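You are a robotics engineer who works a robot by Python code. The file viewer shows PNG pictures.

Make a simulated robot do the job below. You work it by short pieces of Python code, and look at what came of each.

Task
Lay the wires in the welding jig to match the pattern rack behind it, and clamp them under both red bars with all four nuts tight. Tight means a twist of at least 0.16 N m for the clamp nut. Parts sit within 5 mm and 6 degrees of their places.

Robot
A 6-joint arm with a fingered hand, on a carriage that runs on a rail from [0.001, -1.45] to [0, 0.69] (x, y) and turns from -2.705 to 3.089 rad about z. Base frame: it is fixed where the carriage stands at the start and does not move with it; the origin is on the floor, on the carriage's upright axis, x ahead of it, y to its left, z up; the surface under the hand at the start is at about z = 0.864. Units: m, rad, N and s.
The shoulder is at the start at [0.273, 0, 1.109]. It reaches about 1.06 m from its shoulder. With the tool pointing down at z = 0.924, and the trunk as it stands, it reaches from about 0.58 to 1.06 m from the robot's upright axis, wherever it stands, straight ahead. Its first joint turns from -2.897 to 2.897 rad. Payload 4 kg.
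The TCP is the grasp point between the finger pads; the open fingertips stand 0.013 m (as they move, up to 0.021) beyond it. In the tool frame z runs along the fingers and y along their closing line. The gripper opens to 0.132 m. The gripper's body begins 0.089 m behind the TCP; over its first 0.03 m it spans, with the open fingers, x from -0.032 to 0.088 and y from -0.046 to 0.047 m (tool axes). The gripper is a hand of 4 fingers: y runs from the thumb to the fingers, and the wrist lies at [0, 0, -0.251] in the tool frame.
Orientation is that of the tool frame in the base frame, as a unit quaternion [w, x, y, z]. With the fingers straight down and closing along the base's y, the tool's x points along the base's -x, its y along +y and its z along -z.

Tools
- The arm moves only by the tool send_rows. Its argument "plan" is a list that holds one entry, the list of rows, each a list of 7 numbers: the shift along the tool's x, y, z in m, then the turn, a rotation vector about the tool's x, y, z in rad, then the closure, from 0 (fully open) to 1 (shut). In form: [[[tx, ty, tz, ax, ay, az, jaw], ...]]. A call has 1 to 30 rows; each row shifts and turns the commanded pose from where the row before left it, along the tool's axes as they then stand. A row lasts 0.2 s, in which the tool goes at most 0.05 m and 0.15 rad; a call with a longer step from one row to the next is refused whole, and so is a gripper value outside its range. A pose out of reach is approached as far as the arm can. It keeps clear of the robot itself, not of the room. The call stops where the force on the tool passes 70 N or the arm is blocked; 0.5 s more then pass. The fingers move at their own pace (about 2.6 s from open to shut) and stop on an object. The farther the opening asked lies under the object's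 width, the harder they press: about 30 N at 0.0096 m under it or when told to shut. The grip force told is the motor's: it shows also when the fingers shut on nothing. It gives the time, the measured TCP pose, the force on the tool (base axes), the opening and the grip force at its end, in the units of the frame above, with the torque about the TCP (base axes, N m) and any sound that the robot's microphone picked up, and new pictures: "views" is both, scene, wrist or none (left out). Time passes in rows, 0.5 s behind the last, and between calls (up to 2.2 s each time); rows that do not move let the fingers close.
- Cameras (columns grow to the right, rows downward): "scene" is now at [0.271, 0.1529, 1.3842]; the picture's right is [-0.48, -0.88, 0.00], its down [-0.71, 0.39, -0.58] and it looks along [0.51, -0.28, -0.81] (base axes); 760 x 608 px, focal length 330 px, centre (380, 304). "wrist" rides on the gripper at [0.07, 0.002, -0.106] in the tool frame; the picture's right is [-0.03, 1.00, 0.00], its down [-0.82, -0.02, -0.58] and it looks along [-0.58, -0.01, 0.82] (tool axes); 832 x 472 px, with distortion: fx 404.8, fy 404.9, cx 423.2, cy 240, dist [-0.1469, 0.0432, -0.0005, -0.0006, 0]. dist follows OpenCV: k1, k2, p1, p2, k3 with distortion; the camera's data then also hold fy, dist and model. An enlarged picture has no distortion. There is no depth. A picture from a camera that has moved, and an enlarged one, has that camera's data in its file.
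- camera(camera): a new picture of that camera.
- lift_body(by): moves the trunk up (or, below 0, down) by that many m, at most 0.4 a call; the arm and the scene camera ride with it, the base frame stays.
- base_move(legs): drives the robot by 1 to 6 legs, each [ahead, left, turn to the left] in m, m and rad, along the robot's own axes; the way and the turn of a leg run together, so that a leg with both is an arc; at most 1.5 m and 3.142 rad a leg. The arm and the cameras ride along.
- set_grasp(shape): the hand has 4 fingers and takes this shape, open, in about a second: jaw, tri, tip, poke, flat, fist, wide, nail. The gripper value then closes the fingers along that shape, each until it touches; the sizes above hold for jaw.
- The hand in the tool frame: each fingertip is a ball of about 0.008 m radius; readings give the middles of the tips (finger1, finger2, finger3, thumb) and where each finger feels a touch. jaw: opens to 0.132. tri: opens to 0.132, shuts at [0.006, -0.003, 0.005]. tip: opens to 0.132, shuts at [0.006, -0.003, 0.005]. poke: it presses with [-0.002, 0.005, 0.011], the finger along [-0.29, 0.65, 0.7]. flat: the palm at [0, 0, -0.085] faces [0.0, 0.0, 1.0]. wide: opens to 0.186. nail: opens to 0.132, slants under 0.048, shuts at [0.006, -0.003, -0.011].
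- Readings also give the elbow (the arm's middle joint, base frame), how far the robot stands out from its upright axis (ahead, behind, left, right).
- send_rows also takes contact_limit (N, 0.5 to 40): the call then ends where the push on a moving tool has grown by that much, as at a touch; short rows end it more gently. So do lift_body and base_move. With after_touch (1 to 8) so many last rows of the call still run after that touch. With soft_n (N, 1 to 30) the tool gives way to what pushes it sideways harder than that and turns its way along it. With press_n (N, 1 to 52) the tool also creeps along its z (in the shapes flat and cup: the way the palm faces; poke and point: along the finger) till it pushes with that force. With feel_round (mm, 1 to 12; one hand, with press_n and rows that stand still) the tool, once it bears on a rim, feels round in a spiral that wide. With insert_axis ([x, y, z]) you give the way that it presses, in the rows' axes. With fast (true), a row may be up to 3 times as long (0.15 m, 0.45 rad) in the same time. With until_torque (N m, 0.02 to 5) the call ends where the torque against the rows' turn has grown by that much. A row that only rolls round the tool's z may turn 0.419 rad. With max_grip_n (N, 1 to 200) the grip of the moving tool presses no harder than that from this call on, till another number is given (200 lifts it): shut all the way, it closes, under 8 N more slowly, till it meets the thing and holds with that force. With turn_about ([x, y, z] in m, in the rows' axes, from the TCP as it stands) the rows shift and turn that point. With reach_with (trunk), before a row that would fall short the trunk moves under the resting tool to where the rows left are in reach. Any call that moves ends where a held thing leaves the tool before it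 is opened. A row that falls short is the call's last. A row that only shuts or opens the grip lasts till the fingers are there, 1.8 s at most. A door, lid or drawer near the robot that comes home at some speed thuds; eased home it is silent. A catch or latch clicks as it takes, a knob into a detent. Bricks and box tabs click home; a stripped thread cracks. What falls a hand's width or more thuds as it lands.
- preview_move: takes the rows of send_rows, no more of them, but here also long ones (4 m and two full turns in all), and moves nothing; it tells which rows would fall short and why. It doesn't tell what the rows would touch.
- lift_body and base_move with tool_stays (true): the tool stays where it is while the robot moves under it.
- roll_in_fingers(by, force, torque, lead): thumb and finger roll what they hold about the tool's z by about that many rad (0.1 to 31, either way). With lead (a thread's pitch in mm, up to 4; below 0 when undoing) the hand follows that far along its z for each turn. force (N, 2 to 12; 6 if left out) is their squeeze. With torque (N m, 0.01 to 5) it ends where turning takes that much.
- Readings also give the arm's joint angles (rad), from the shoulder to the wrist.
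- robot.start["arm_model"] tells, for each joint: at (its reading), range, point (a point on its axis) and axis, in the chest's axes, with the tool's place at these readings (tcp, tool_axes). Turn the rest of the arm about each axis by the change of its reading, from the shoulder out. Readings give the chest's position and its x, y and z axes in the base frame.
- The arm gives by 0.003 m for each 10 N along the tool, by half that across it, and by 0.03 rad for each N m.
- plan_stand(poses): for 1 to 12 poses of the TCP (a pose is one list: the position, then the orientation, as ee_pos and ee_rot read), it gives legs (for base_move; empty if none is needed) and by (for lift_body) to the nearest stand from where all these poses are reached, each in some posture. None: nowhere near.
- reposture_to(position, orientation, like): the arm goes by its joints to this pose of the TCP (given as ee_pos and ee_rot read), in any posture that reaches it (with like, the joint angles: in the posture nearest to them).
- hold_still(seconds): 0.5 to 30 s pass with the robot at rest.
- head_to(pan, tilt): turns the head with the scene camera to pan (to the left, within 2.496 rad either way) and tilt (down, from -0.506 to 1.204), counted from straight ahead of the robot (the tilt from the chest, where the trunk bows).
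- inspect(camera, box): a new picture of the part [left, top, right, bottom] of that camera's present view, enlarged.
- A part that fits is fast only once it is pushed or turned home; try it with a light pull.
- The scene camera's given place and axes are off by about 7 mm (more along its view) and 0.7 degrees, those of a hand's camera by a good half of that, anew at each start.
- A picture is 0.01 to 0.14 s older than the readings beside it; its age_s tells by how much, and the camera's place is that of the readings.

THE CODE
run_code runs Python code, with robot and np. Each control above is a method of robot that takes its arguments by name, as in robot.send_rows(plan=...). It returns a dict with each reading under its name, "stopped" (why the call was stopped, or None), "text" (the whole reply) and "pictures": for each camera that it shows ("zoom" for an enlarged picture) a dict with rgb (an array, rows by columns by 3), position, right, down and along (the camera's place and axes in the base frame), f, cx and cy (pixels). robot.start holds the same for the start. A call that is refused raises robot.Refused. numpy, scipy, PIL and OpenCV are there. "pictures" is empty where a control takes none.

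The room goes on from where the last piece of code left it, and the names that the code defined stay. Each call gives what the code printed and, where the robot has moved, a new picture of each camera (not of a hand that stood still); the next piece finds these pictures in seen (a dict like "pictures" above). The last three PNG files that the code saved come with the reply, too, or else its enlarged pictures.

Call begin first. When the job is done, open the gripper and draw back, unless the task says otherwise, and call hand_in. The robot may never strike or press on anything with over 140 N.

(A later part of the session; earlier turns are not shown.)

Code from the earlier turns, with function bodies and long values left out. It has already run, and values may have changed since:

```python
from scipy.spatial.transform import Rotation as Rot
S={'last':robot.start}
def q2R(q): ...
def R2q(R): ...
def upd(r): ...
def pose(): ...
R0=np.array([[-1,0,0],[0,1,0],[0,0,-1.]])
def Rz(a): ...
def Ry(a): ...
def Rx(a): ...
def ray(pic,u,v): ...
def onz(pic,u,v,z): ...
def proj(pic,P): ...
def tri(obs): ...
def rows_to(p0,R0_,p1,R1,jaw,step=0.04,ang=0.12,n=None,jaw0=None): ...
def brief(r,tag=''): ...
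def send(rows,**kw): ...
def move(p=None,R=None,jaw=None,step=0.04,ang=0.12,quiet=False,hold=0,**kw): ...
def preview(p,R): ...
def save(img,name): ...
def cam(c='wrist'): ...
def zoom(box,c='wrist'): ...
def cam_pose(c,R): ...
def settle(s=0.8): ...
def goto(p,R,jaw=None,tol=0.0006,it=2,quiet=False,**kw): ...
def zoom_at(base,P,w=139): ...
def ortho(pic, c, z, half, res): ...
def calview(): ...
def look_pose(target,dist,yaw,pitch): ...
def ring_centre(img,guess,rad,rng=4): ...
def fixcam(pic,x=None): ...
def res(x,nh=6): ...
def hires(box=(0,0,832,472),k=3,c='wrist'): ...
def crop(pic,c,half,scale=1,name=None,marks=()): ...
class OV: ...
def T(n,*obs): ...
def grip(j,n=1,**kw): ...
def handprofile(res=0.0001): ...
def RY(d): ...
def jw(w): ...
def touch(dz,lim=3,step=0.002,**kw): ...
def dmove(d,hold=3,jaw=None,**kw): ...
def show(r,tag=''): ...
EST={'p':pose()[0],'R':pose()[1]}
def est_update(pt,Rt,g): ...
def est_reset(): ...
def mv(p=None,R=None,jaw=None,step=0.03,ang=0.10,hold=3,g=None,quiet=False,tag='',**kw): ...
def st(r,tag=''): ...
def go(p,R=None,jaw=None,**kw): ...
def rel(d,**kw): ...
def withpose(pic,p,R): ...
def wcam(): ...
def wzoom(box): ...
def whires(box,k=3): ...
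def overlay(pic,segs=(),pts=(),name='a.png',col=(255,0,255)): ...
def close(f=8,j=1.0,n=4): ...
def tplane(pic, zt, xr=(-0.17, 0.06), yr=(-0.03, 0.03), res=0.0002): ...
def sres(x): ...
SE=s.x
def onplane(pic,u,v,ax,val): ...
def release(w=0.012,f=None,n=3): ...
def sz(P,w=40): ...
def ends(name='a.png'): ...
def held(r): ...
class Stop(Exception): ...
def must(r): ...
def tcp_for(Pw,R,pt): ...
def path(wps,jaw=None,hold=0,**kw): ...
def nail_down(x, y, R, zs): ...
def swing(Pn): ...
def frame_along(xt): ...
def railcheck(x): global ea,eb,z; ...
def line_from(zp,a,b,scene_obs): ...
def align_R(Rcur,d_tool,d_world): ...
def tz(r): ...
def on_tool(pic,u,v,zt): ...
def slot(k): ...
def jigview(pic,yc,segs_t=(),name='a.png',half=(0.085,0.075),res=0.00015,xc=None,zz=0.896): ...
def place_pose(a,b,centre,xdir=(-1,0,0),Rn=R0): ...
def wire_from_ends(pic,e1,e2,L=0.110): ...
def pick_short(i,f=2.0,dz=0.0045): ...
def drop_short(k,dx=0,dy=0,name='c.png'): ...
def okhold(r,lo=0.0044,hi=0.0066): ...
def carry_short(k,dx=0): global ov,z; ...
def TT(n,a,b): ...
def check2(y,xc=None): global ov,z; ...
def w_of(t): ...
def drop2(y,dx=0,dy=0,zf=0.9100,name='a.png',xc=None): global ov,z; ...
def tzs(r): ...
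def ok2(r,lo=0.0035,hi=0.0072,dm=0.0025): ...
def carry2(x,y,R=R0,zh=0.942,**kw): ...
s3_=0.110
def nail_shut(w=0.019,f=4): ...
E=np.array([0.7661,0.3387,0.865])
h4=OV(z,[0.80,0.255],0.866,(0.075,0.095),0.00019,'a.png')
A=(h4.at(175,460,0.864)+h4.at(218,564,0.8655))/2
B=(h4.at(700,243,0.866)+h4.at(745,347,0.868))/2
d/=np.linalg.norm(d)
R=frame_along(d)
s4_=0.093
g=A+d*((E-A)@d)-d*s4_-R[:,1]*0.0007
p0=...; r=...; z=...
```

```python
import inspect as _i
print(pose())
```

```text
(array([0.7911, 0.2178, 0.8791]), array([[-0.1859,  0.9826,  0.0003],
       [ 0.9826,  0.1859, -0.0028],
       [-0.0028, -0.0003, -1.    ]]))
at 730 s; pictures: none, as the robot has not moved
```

```python
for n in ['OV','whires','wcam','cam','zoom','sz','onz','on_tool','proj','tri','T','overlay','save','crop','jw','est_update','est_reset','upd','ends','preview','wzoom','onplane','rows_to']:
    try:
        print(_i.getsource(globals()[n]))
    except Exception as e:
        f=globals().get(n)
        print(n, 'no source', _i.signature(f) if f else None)
w=wcam(); save(w['rgb'],'a.png')
s=cam('scene'); save(s['rgb'],'b.png')
s2=sz([0.79,0.2,0.87],120); save(s2['rgb'],'c.png')
```

```text
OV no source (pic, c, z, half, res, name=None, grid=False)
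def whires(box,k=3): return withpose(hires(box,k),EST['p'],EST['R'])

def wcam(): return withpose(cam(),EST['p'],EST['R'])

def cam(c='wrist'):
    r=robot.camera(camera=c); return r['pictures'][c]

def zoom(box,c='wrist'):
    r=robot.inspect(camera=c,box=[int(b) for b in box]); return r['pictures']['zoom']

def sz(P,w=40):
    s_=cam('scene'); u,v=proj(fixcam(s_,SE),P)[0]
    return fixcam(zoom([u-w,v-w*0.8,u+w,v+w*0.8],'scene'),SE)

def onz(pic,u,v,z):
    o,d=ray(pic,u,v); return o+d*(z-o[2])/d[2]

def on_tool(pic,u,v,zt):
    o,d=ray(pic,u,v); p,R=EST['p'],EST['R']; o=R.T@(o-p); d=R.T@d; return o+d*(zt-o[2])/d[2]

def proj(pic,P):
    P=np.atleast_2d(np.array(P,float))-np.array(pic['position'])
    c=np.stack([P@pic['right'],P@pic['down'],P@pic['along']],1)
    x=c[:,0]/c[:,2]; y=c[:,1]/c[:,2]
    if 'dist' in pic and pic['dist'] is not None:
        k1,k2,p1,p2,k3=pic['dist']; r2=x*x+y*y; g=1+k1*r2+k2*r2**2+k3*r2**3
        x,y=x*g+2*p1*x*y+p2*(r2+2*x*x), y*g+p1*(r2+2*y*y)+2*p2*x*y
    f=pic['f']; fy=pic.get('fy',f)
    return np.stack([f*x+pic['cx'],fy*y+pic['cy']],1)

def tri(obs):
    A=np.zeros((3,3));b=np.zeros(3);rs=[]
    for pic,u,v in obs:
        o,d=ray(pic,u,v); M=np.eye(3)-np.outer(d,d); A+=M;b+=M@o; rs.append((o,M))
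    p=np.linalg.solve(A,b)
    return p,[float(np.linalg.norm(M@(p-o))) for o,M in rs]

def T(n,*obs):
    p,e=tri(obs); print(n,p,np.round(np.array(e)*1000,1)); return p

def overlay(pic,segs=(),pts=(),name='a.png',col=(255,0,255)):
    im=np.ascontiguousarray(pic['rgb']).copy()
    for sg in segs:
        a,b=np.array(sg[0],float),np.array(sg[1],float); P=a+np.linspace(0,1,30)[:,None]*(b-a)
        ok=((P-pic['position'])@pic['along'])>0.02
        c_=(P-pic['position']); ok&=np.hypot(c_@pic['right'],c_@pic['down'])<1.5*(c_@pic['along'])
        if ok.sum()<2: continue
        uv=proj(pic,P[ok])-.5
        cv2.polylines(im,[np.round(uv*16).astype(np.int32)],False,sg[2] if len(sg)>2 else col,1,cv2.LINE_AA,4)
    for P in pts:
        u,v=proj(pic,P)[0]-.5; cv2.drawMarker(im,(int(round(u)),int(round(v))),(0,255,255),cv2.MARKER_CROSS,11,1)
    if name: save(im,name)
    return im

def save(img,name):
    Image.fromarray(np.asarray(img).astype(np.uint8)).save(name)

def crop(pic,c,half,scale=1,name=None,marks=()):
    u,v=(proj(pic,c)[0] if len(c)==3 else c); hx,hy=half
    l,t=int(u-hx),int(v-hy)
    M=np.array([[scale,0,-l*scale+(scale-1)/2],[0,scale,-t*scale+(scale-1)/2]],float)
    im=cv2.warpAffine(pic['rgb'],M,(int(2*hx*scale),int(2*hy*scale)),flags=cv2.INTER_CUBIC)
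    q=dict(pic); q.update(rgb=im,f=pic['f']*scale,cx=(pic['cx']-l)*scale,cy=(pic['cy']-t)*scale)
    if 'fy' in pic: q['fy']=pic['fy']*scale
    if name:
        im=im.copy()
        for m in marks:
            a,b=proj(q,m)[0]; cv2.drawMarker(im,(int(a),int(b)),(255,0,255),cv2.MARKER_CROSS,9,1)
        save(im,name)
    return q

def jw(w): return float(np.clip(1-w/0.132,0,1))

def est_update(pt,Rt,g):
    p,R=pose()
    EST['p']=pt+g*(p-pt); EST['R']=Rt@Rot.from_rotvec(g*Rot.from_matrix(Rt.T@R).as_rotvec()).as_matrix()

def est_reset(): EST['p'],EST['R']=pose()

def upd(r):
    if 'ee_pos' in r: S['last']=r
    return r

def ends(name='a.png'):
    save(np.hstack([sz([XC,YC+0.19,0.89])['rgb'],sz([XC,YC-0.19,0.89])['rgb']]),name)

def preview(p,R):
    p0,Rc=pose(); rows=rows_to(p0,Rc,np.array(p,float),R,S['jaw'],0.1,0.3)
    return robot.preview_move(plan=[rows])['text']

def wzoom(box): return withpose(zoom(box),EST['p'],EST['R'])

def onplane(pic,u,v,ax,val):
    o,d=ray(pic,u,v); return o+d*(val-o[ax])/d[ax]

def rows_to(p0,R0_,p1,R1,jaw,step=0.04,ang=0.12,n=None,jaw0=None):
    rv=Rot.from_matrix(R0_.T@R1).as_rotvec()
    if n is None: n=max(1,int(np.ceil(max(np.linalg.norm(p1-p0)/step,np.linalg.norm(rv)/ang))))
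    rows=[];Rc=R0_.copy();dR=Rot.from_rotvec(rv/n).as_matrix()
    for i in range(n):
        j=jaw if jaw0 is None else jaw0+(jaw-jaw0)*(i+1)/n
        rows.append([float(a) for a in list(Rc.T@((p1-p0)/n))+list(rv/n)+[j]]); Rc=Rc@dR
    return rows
at 730 s; pictures: a.png, b.png, c.png
```

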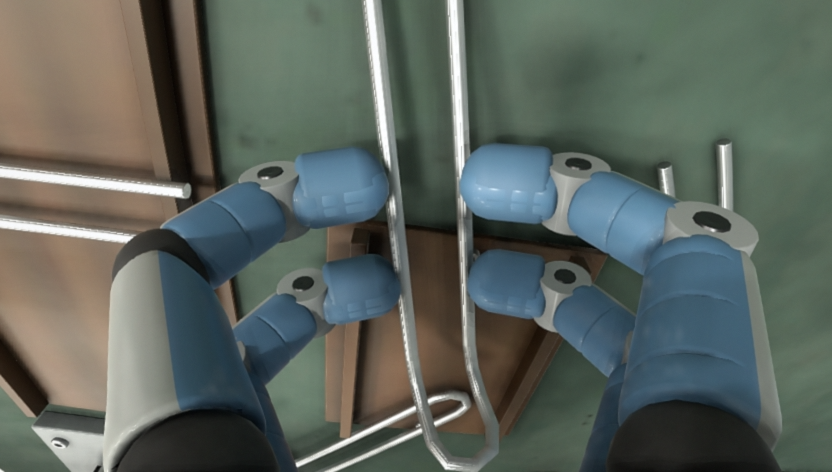

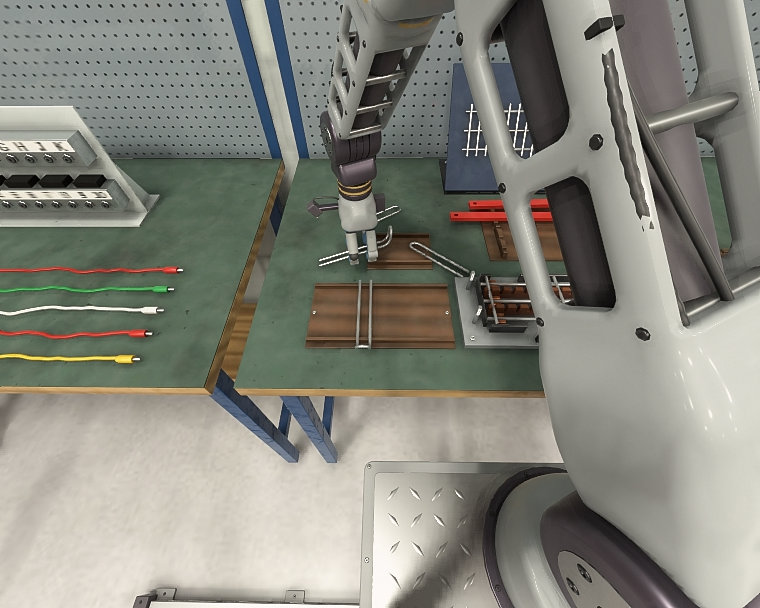

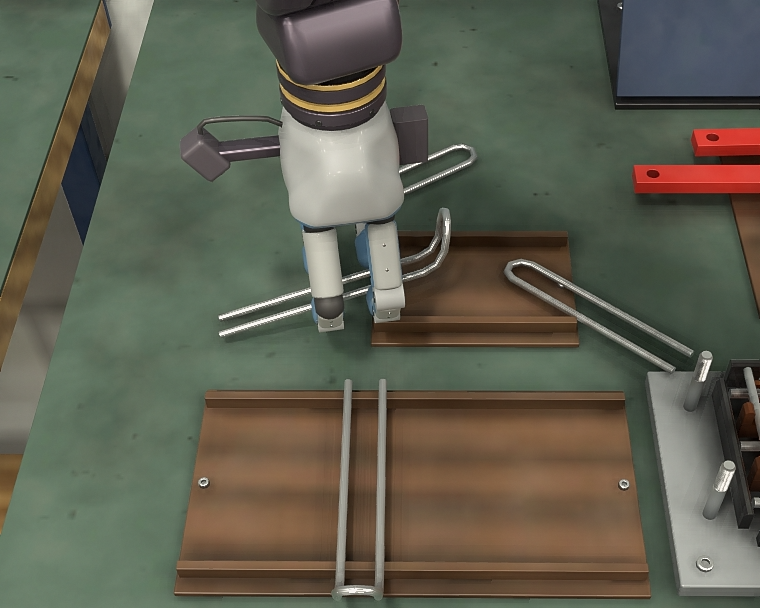

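```python
z=whires((300,0,560,472),3)
save(z['rgb'],'a.png')
for (a,b) in [((373,5),(455,5)),((385,120),(460,120)),((398,240),(465,240)),((410,350),(469,350))]:
    for zt in (-0.012,-0.006,0,0.006,0.012):
        A=on_tool(w,*a,zt);B=on_tool(w,*b,zt); print(zt,np.round(A,4),np.round(B,4),round(B[1]-A[1],4))
    print()
print(S['last']['text'])
```

```text
-0.012 [ 0.063  -0.0113 -0.012 ] [ 0.0624  0.0064 -0.012 ] 0.0177
-0.006 [ 0.0626 -0.012  -0.006 ] [ 0.062   0.0068 -0.006 ] 0.0188
0 [ 0.0623 -0.0126  0.    ] [0.0616 0.0073 0.    ] 0.0199
0.006 [ 0.0619 -0.0133  0.006 ] [0.0612 0.0077 0.006 ] 0.021
0.012 [ 0.0615 -0.014   0.012 ] [0.0607 0.0081 0.012 ] 0.0221

-0.012 [ 0.0369 -0.0107 -0.012 ] [ 0.0363  0.0077 -0.012 ] 0.0184
-0.006 [ 0.0349 -0.0113 -0.006 ] [ 0.0343  0.0082 -0.006 ] 0.0196
0 [ 0.033 -0.012  0.   ] [0.0323 0.0087 0.    ] 0.0207
0.006 [ 0.031  -0.0126  0.006 ] [0.0303 0.0093 0.006 ] 0.0219
0.012 [ 0.029  -0.0132  0.012 ] [0.0282 0.0098 0.012 ] 0.023

-0.012 [ 0.0008 -0.0099 -0.012 ] [ 0.0001  0.0098 -0.012 ] 0.0197
-0.006 [-0.0034 -0.0105 -0.006 ] [-0.0041  0.0104 -0.006 ] 0.0209
0 [-0.0076 -0.0111  0.    ] [-0.0084  0.0111  0.    ] 0.0221
0.006 [-0.0118 -0.0116  0.006 ] [-0.0126  0.0117  0.006 ] 0.0233
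0.012 [-0.016  -0.0122  0.012 ] [-0.0168  0.0123  0.012 ] 0.0246

-0.012 [-0.0487 -0.009  -0.012 ] [-0.0497  0.0128 -0.012 ] 0.0218
-0.006 [-0.056  -0.0095 -0.006 ] [-0.057   0.0136 -0.006 ] 0.0231
0 [-0.0632 -0.01    0.    ] [-0.0643  0.0144  0.    ] 0.0244
0.006 [-0.0705 -0.0105  0.006 ] [-0.0716  0.0152  0.006 ] 0.0258
0.012 [-0.0777 -0.0111  0.012 ] [-0.0789  0.0161  0.012 ] 0.0271

t: 730.0
ee_pos: [0.7911, 0.2178, 0.8791]
ee_rot: [0.001, 0.638, 0.77, -0.001]
contact_force: [0.3, 0.2, 0.0]
wrist_torque: [0.0, 0.0, -0.01]
gripper_width: 0.022
grasp_force: 4.2
shape: nail
fingertips: [[0.0182, 0.015, -0.012], [-0.0182, 0.0186, -0.0108], [-0.0181, -0.0178, -0.0108], [0.0177, -0.0192, -0.0122]]
touch: [-, [-0.0218, 0.0137, -0.0025], [-0.0175, -0.012, -0.0106], -]
joint angles: [-0.443, 0.723, 0.0, 1.752, -0.005, 0.668, 0.262]
elbow: [0.554, 0.105, 1.3991]
joints allow a turn about the tool's z of: [2.618, -3.142]
trunk travel left (down, up): [-0.425, 0.203]
robot x, y, heading: [0.0017, -0.0297, 0.002]
stands out: [0.866, 0.3, 0.948, 1.652]
chest position: [0.2733, -0.0284, 1.1091]
chest axes: [[1.0, 0.0027, -0.0001], [-0.0027, 1.0, 0.0], [0.0001, 0.0, 1.0]]
head pan, tilt: [-0.002, 0.949]
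stopped in row 6: the held thing left the tool; the commanded pose is now the measured one
at 730 s; pictures: a.png
```

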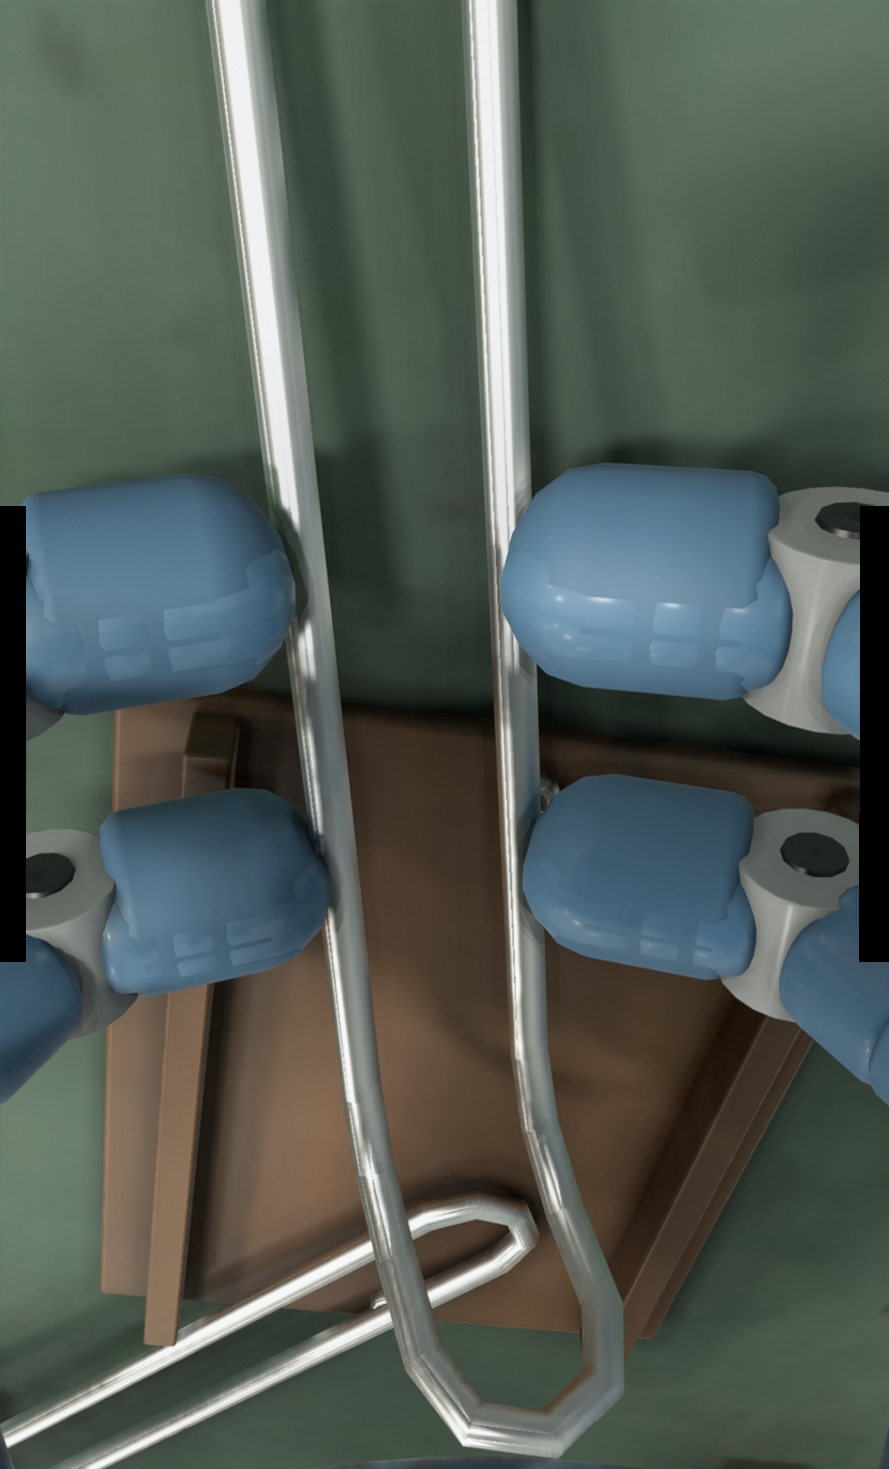

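```python
Rh=EST['R']; xt=Rh[:,0]
p1=EST['p']+xt*0.025+np.array([0.008,0,-0.004])
r=mv(p1,Rh,step=0.007,hold=0)
if not r['stopped']:
    r=mv([p1[0],p1[1],0.8625],Rh,step=0.003,hold=1,contact_limit=2.5)
r=release(0.037)
print(r['fingertips'])
z=whires((300,0,560,472),3)
save(z['rgb'],'a.png')
s2=sz([0.79,0.24,0.87],80); save(s2['rgb'],'c.png')
```

```text
est [0.7945 0.2429 0.8748] rpy [ -0.   -0.2 -79.3] rd [0.7946, 0.2445, 0.8741] F [-1.1, -0.5, 0.1] T [-0.02, 0.01, 0.01] w 0.022 g 4.0 {'touch': [None, [-0.0215, 0.0137, -0.0035], [-0.0184, -0.011, -0.0099], None]} 
 est [0.7946 0.2433 0.8636] rpy [  0.1  -0.2 -79.3] rd [0.7946, 0.2433, 0.8636] F [-2.0, -0.6, 4.1] T [-0.05, -0.1, 0.01] w 0.0186 g 0.0 {'touch': [[0.0179, 0.0179, -0.0028], [-0.0196, 0.0195, -0.0035], None, None]} stopped in row 6: the force on the tool changed by as much as was asked; the commanded pose now lies on the row's line, as far along as the tool got
open est [0.7946 0.2433 0.8636] rpy [  0.1  -0.2 -79.3] rd [0.7954, 0.2425, 0.8655] F [-0.32, -0.01, 0.37] T [-0.04, -0.02, -0.01] w 0.0379 g 0.1  
[[0.0174, 0.0258, -0.0104], [-0.0175, 0.0267, -0.0106], [-0.0182, -0.026, -0.0112], [0.0181, -0.0263, -0.0114]]
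at 735 s; pictures: scene, wrist, a.png, c.png
```

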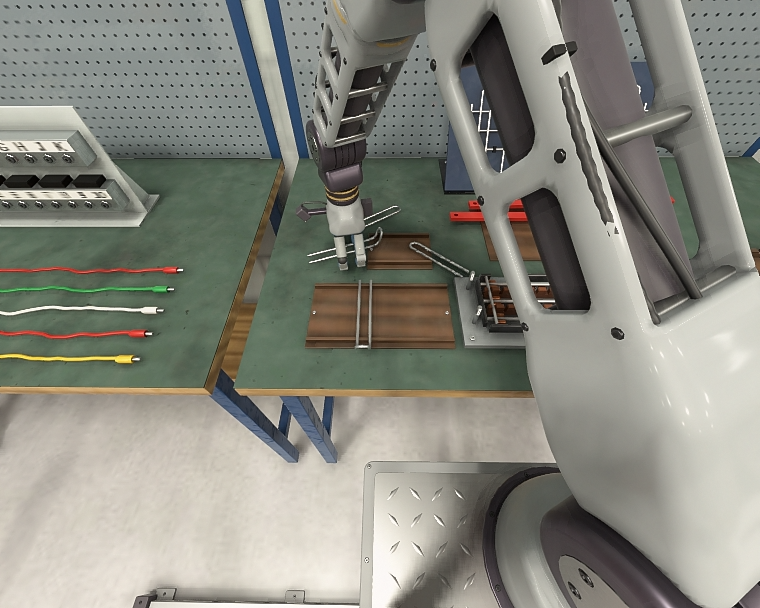

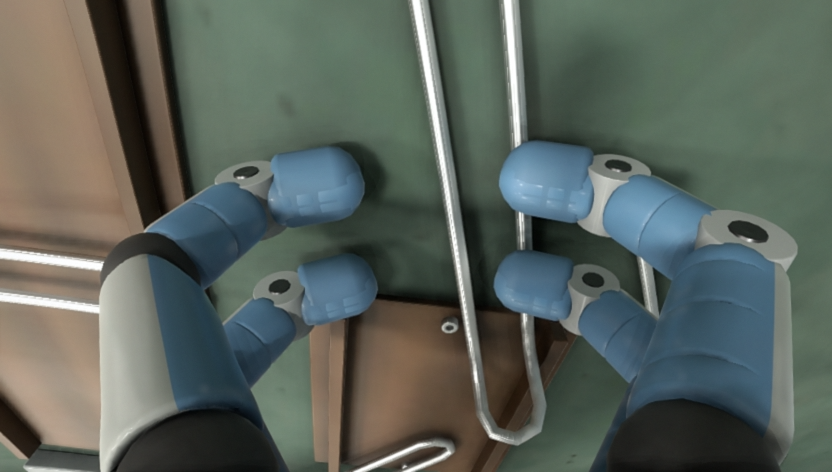

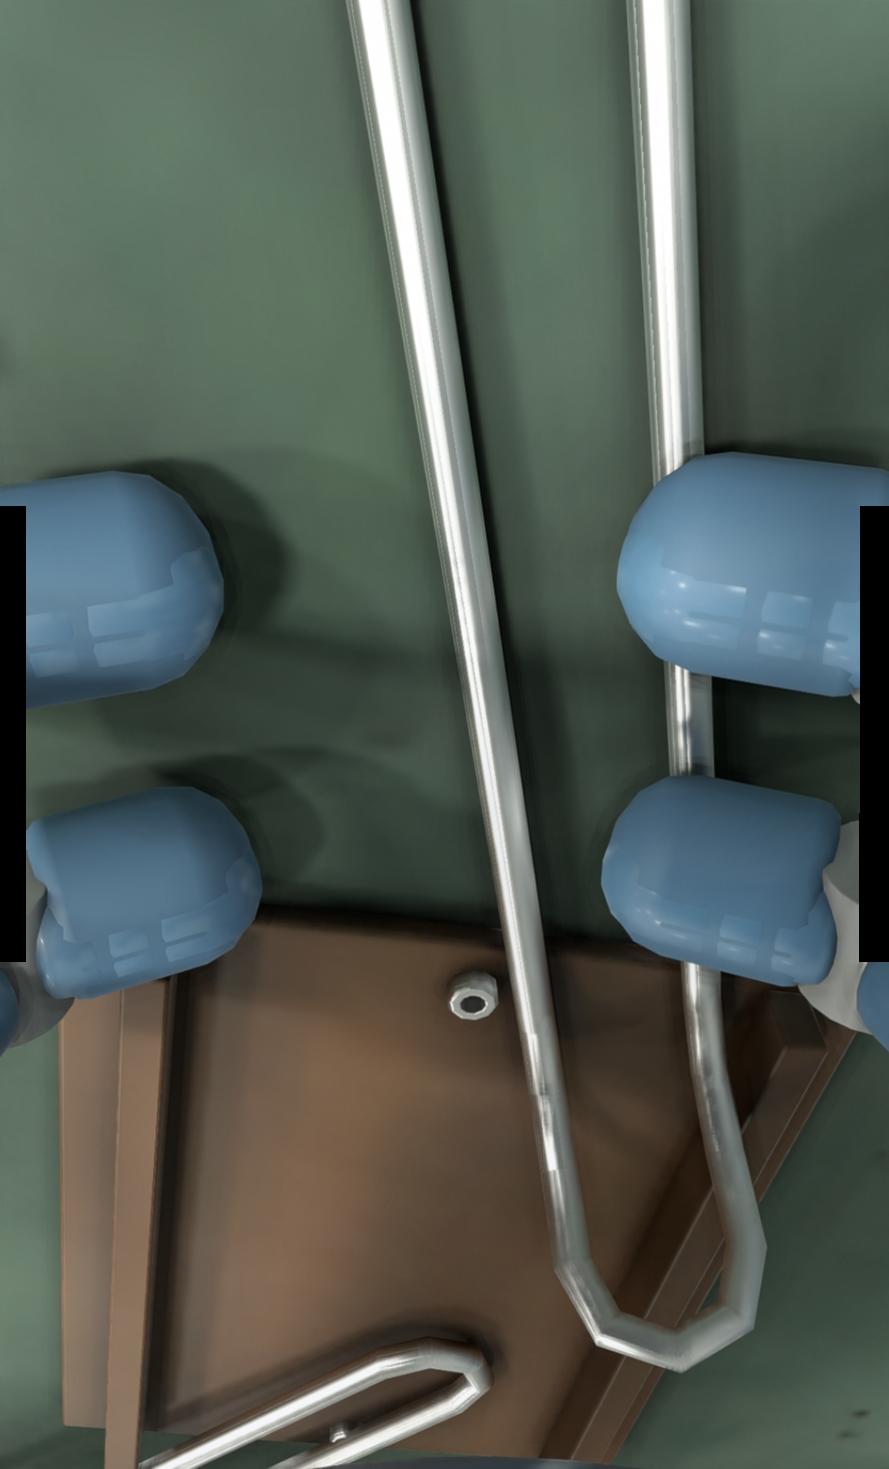

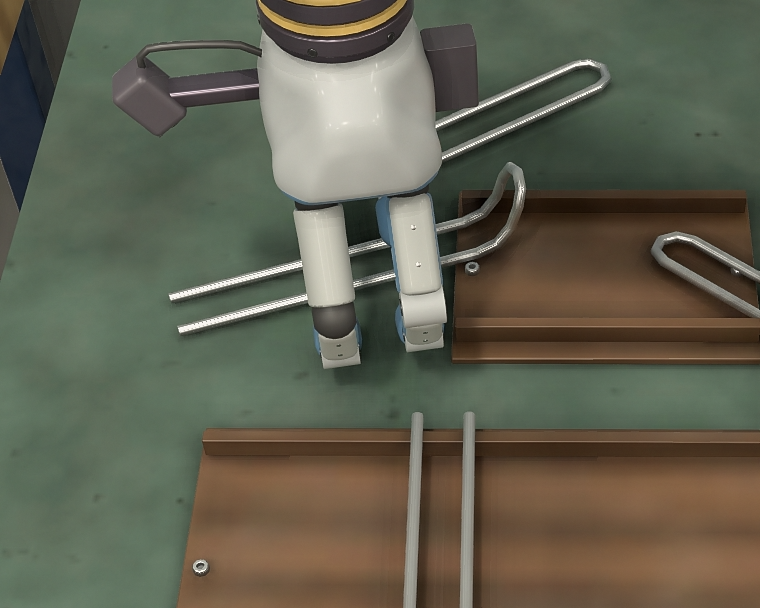

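```python
est_reset()
Rh=RY(-79.3)
r=go([0.805,0.255,0.925],Rh,step=0.012)
z=whires((230,0,640,472),3)
ov=OV(z,[0.80,0.26],0.8640,(0.07,0.11),0.00025,'a.png')
save(z['rgb'],'b.png')
```

```text
est [0.8051 0.255  0.9247] rpy [ -0.   -0.  -79.3] rd [0.8055, 0.2551, 0.9237] F [-0.22, 0.29, 0.04] T [0.0, 0.01, -0.02] w 0.037 g 0.1
at 738 s; pictures: scene, wrist, a.png, b.png
```

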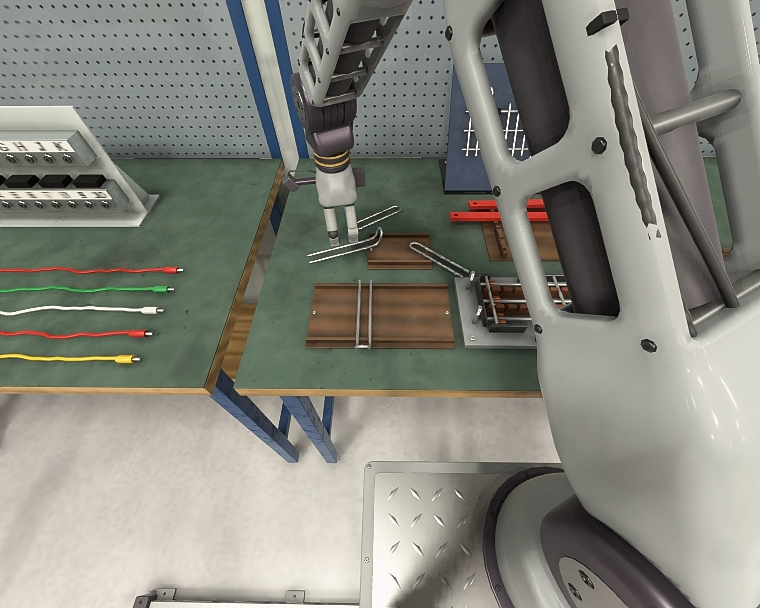

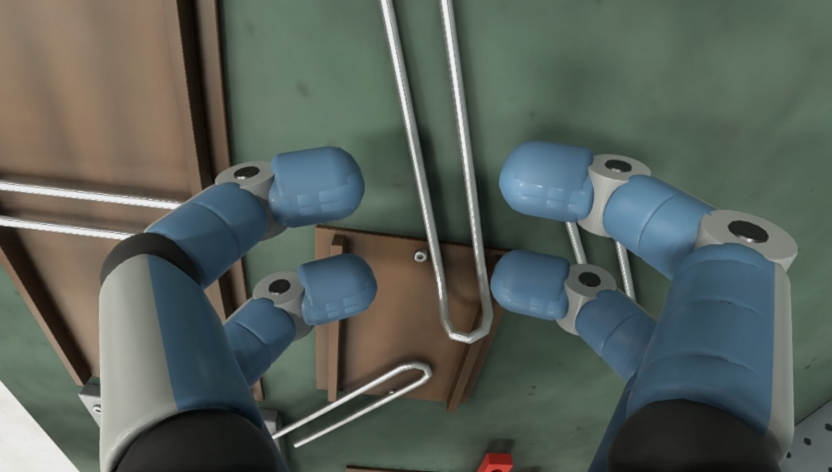

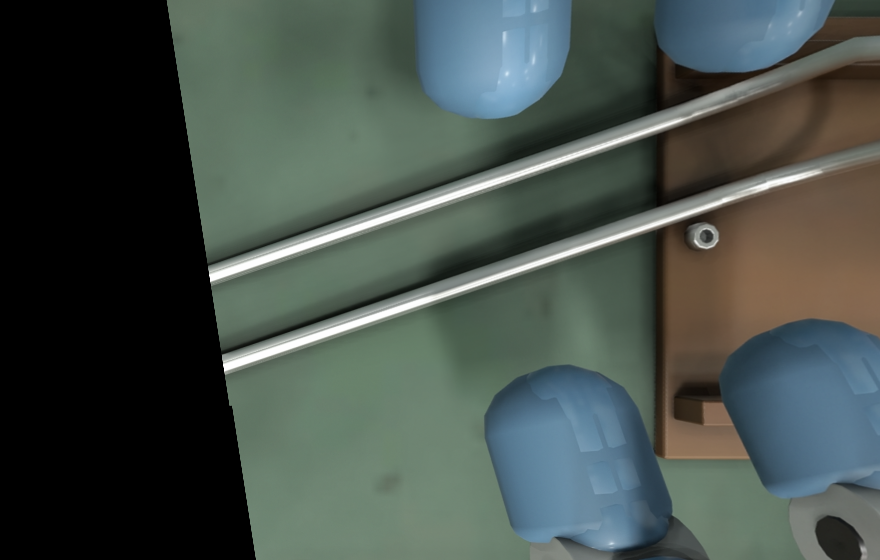

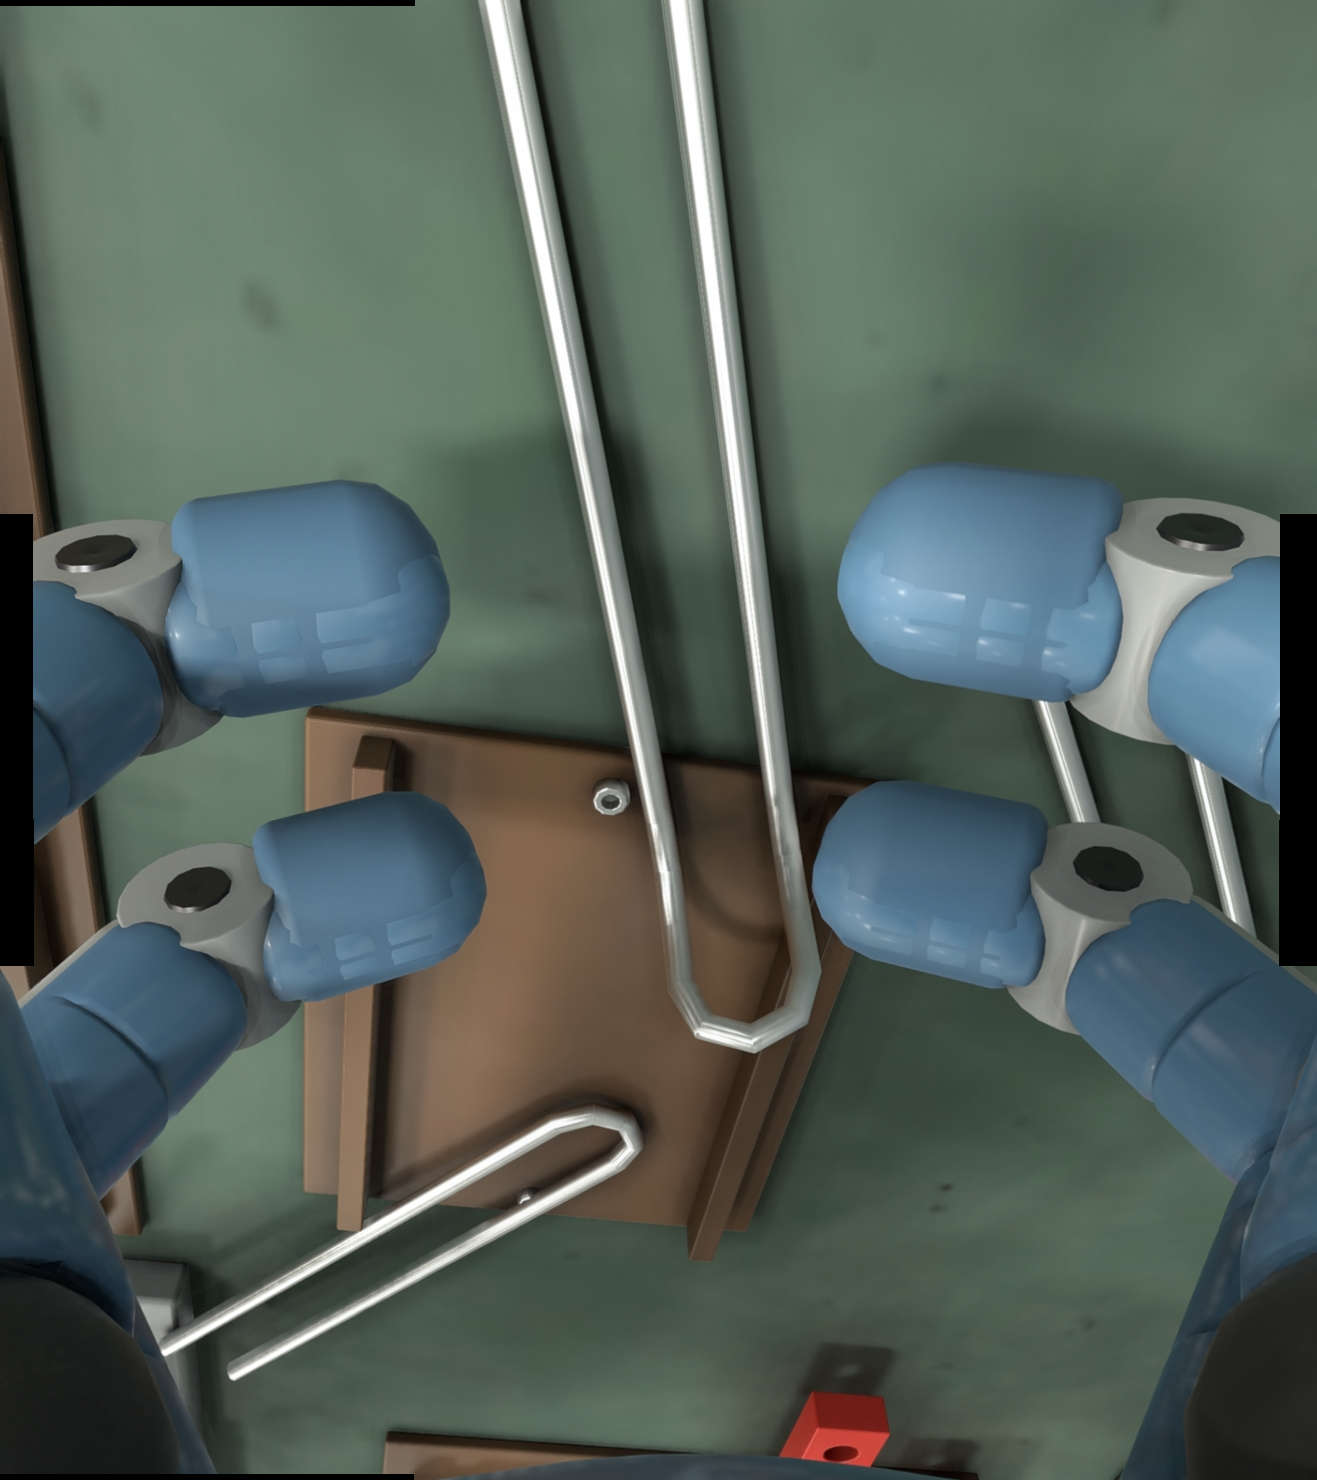

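```python
z1=z; ov1=ov
Rh=RY(-71.4)
r=go([0.795,0.285,0.925],Rh,step=0.012)
z=whires((230,0,640,472),3)
ov=OV(z,[0.80,0.26],0.8645,(0.07,0.11),0.00025,'a.png')
s_=fixcam(cam('scene'),SE)
print(onz(s_,245,390,0.8607),onz(s_,298,160,0.8607))
```

```text
est [0.795 0.285 0.925] rpy [  0.1   0.1 -71.4] rd [0.7949, 0.2852, 0.9248] F [0.04, -0.11, 0.04] T [-0.03, -0.01, -0.04] w 0.037 g 0.1  
[0.4855 0.3972 0.8607] [1.2282 0.4424 0.8607]
at 740 s; pictures: scene, wrist, a.png
```

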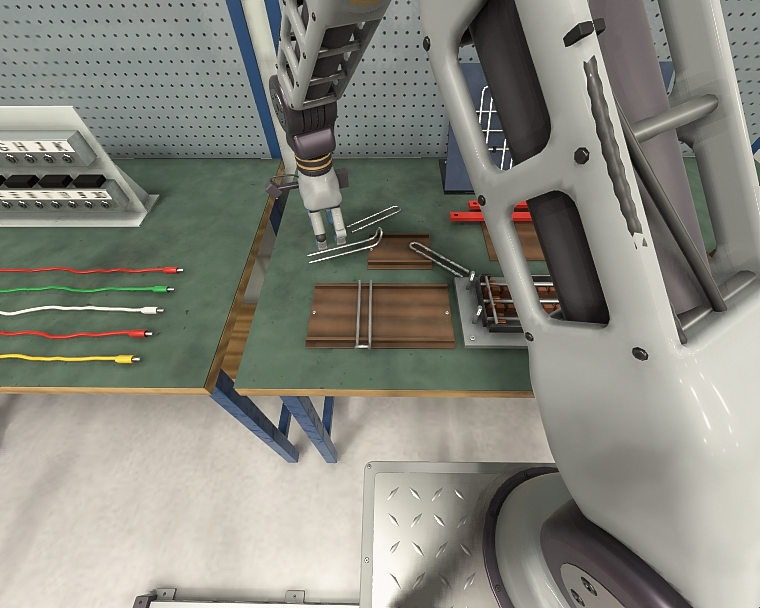

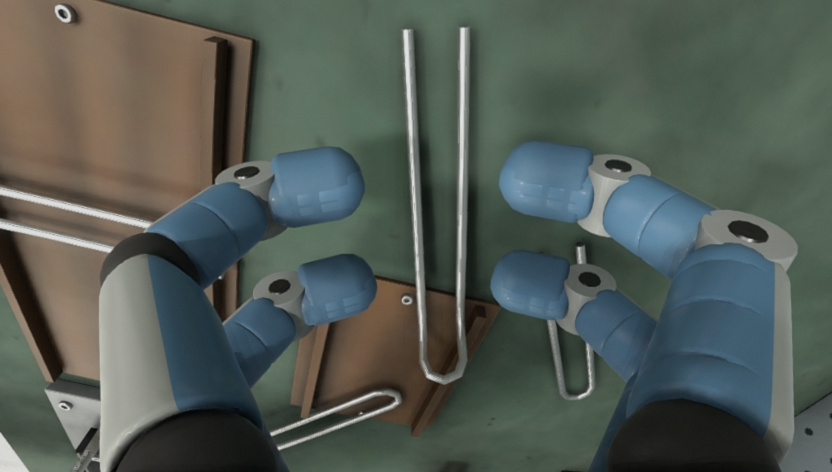

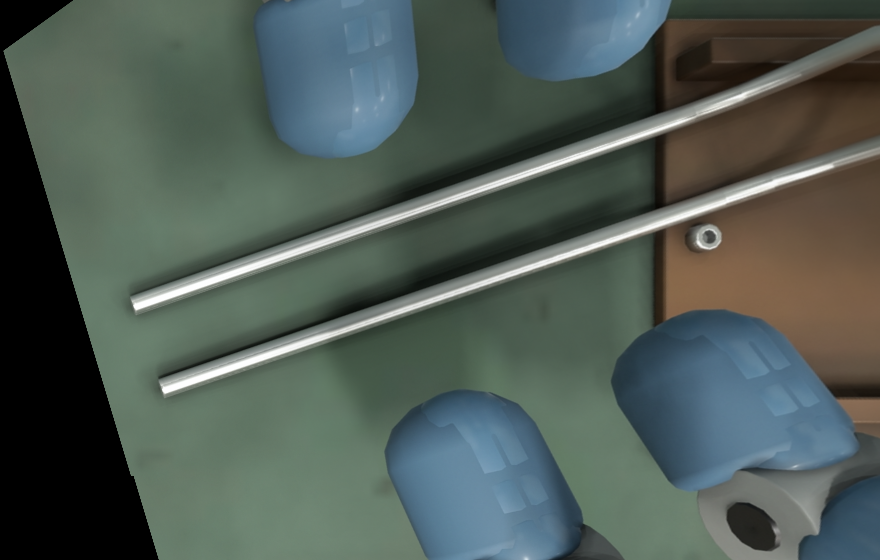

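```python
e1,e2=ov.P(133,305),ov.P(162,388); f1,f2=ov.P(660,123),ov.P(660,218)
E=(e1+e2)/2; d=((f1-e1)/np.linalg.norm(f1-e1)+(f2-e2)/np.linalg.norm(f2-e2))/2
print(e1,e2,d,np.degrees(np.arctan2(d[1],d[0])))
G=E+0.094*d; Rh=frame_along([-d[0],-d[1],0]); print(G)
r=go([G[0],G[1],0.885],Rh,step=0.012)
r=nail_down(G[0],G[1],Rh,0.8607)
z=whires((300,0,560,472),2); save(z['rgb'],'a.png')
```

```text
[0.7938 0.3367 0.8645] [0.773  0.3295 0.8645] [ 0.3247 -0.9458  0.    ] -71.04973062260177
[0.8139 0.2442 0.8645]
 est [0.8141 0.2443 0.8848] rpy [ -0.   -0.1 -71. ] rd [0.8147, 0.2446, 0.8843] F [0.29, 0.17, -0.11] T [0.0, -0.01, 0.01] w 0.037 g 0.1  
 est [0.8144 0.2443 0.8579] rpy [ -0.1  -0.2 -70.8] rd [0.8144, 0.2443, 0.8579] F [0.1, 0.6, 0.1] T [-0.02, 0.02, 0.0] w 0.0371 g 0.0 {'touch': [[0.0197, 0.0217, -0.0024], None, None, None]} stopped in row 9: the force on the tool changed by as much as was asked; the commanded pose now lies on the row's line, as far along as the tool got
press est [0.8142 0.2443 0.8574] rpy [  0.   0. -71.] rd [0.8145, 0.2443, 0.8574] F [-0.31, -0.3, 2.44] T [-0.02, 0.02, 0.03] w 0.0368 g 0.1 {'touch': [[0.0204, 0.0221, -0.0031], [-0.0154, 0.0218, -0.0032], [-0.0173, -0.0219, -0.0028], [0.018, -0.0253, -0.0034]]}
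at 748 s; pictures: scene, wrist, a.png
```

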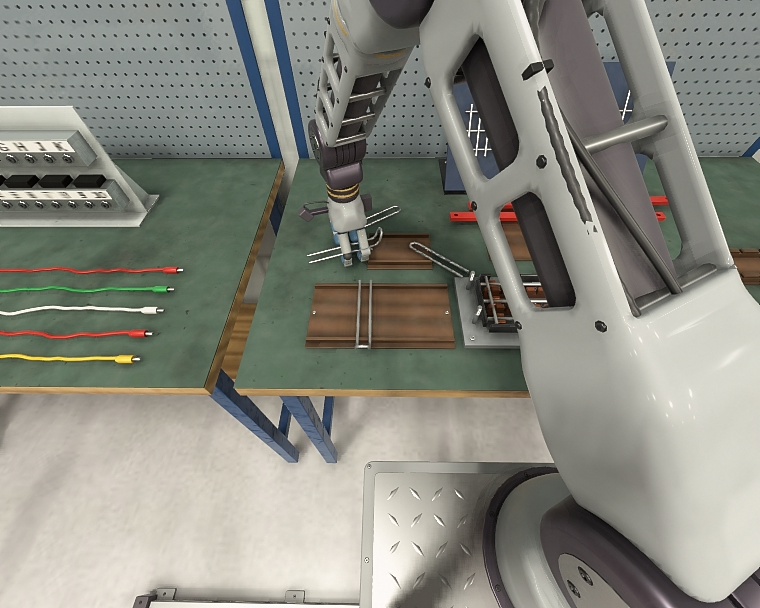

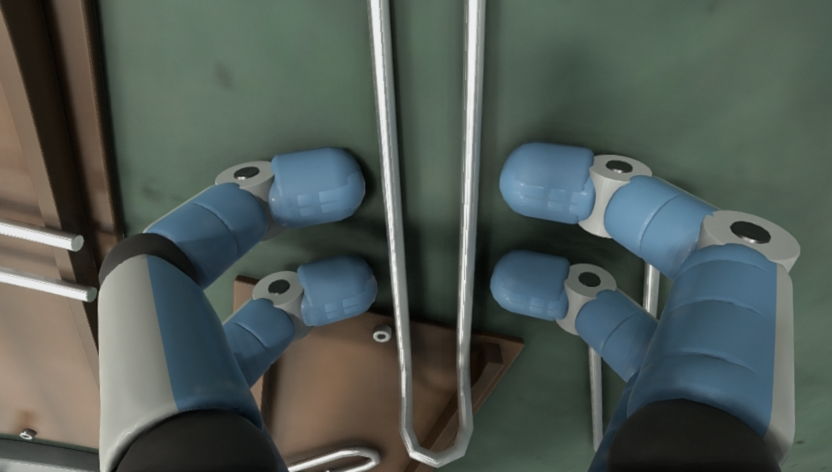

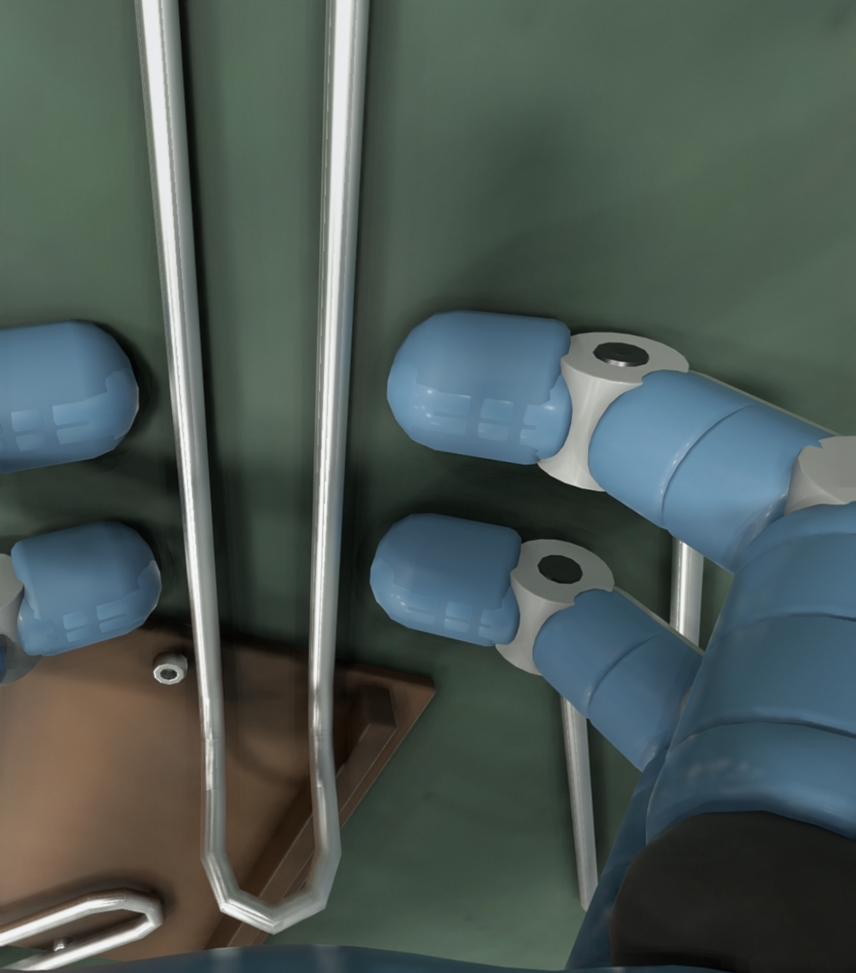

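```python
def quick(dst,Rd,zc=0.882,nl=3,nm=7,zend=None,nd=2):
    p=EST['p'].copy(); R=EST['R']
    wps=[([p[0],p[1],zc],R,nl),([dst[0],dst[1],zc],Rd,nm)]
    if zend is not None: wps+=[([dst[0],dst[1],zc],Rd,1),([dst[0],dst[1],zend],Rd,nd)]
    return path(wps,fast=True)
print(preview([0.812,0.172,0.882],RY(-180)))
r=nail_shut(0.019,4); print(r['fingertips'])
if held(r):
    EST['p'][2]=pose()[0][2]
    r=quick([0.812,0.172],RY(-180),zend=0.8725)
    print(r['fingertips'])
    if not r['stopped']:
        release(0.037)
z=whires((300,0,560,472),2); save(z['rgb'],'a.png')
s2=sz([0.80,0.18,0.87],80); save(s2['rgb'],'c.png')
```

```text
every row is in reach
fingertips at the last pose, as now bent (base frame): [[0.829, 0.145, 0.891], [0.793, 0.145, 0.891], [0.793, 0.197, 0.891], [0.829, 0.197, 0.891]]
shut est [0.8142 0.2443 0.8574] rpy [  0.   0. -71.] rd [0.814, 0.2447, 0.8557] F [-0.37, -0.04, 2.62] T [-0.04, 0.0, -0.02] w 0.0244 g 3.9 {'touch': [[0.0175, 0.013, -0.0094], [-0.0176, 0.014, -0.0085], [-0.0178, -0.0144, -0.0083], [0.0172, -0.0155, -0.0086]]} 
[[0.0178, 0.019, -0.0121], [-0.0175, 0.0188, -0.0106], [-0.0188, -0.0202, -0.0115], [0.0184, -0.0201, -0.0117]]
path est [0.8125 0.2449 0.8701] rpy [ -0.1  -0.2 -70.8] rd [0.8125, 0.2449, 0.8701] F [0.0, -0.3, -1.0] T [0.02, 0.0, 0.04] w 0.0221 g 3.8 {'touch': [None, [-0.0208, 0.0124, -0.0029], [-0.0213, -0.0138, -0.0034], None]} stopped in row 4: the held thing left the tool; the commanded pose is now the measured one
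[[0.0188, 0.0164, -0.012], [-0.019, 0.0188, -0.0106], [-0.0183, -0.0193, -0.0105], [0.0179, -0.018, -0.0121]]
at 750 s; pictures: scene, wrist, a.png, c.png
```

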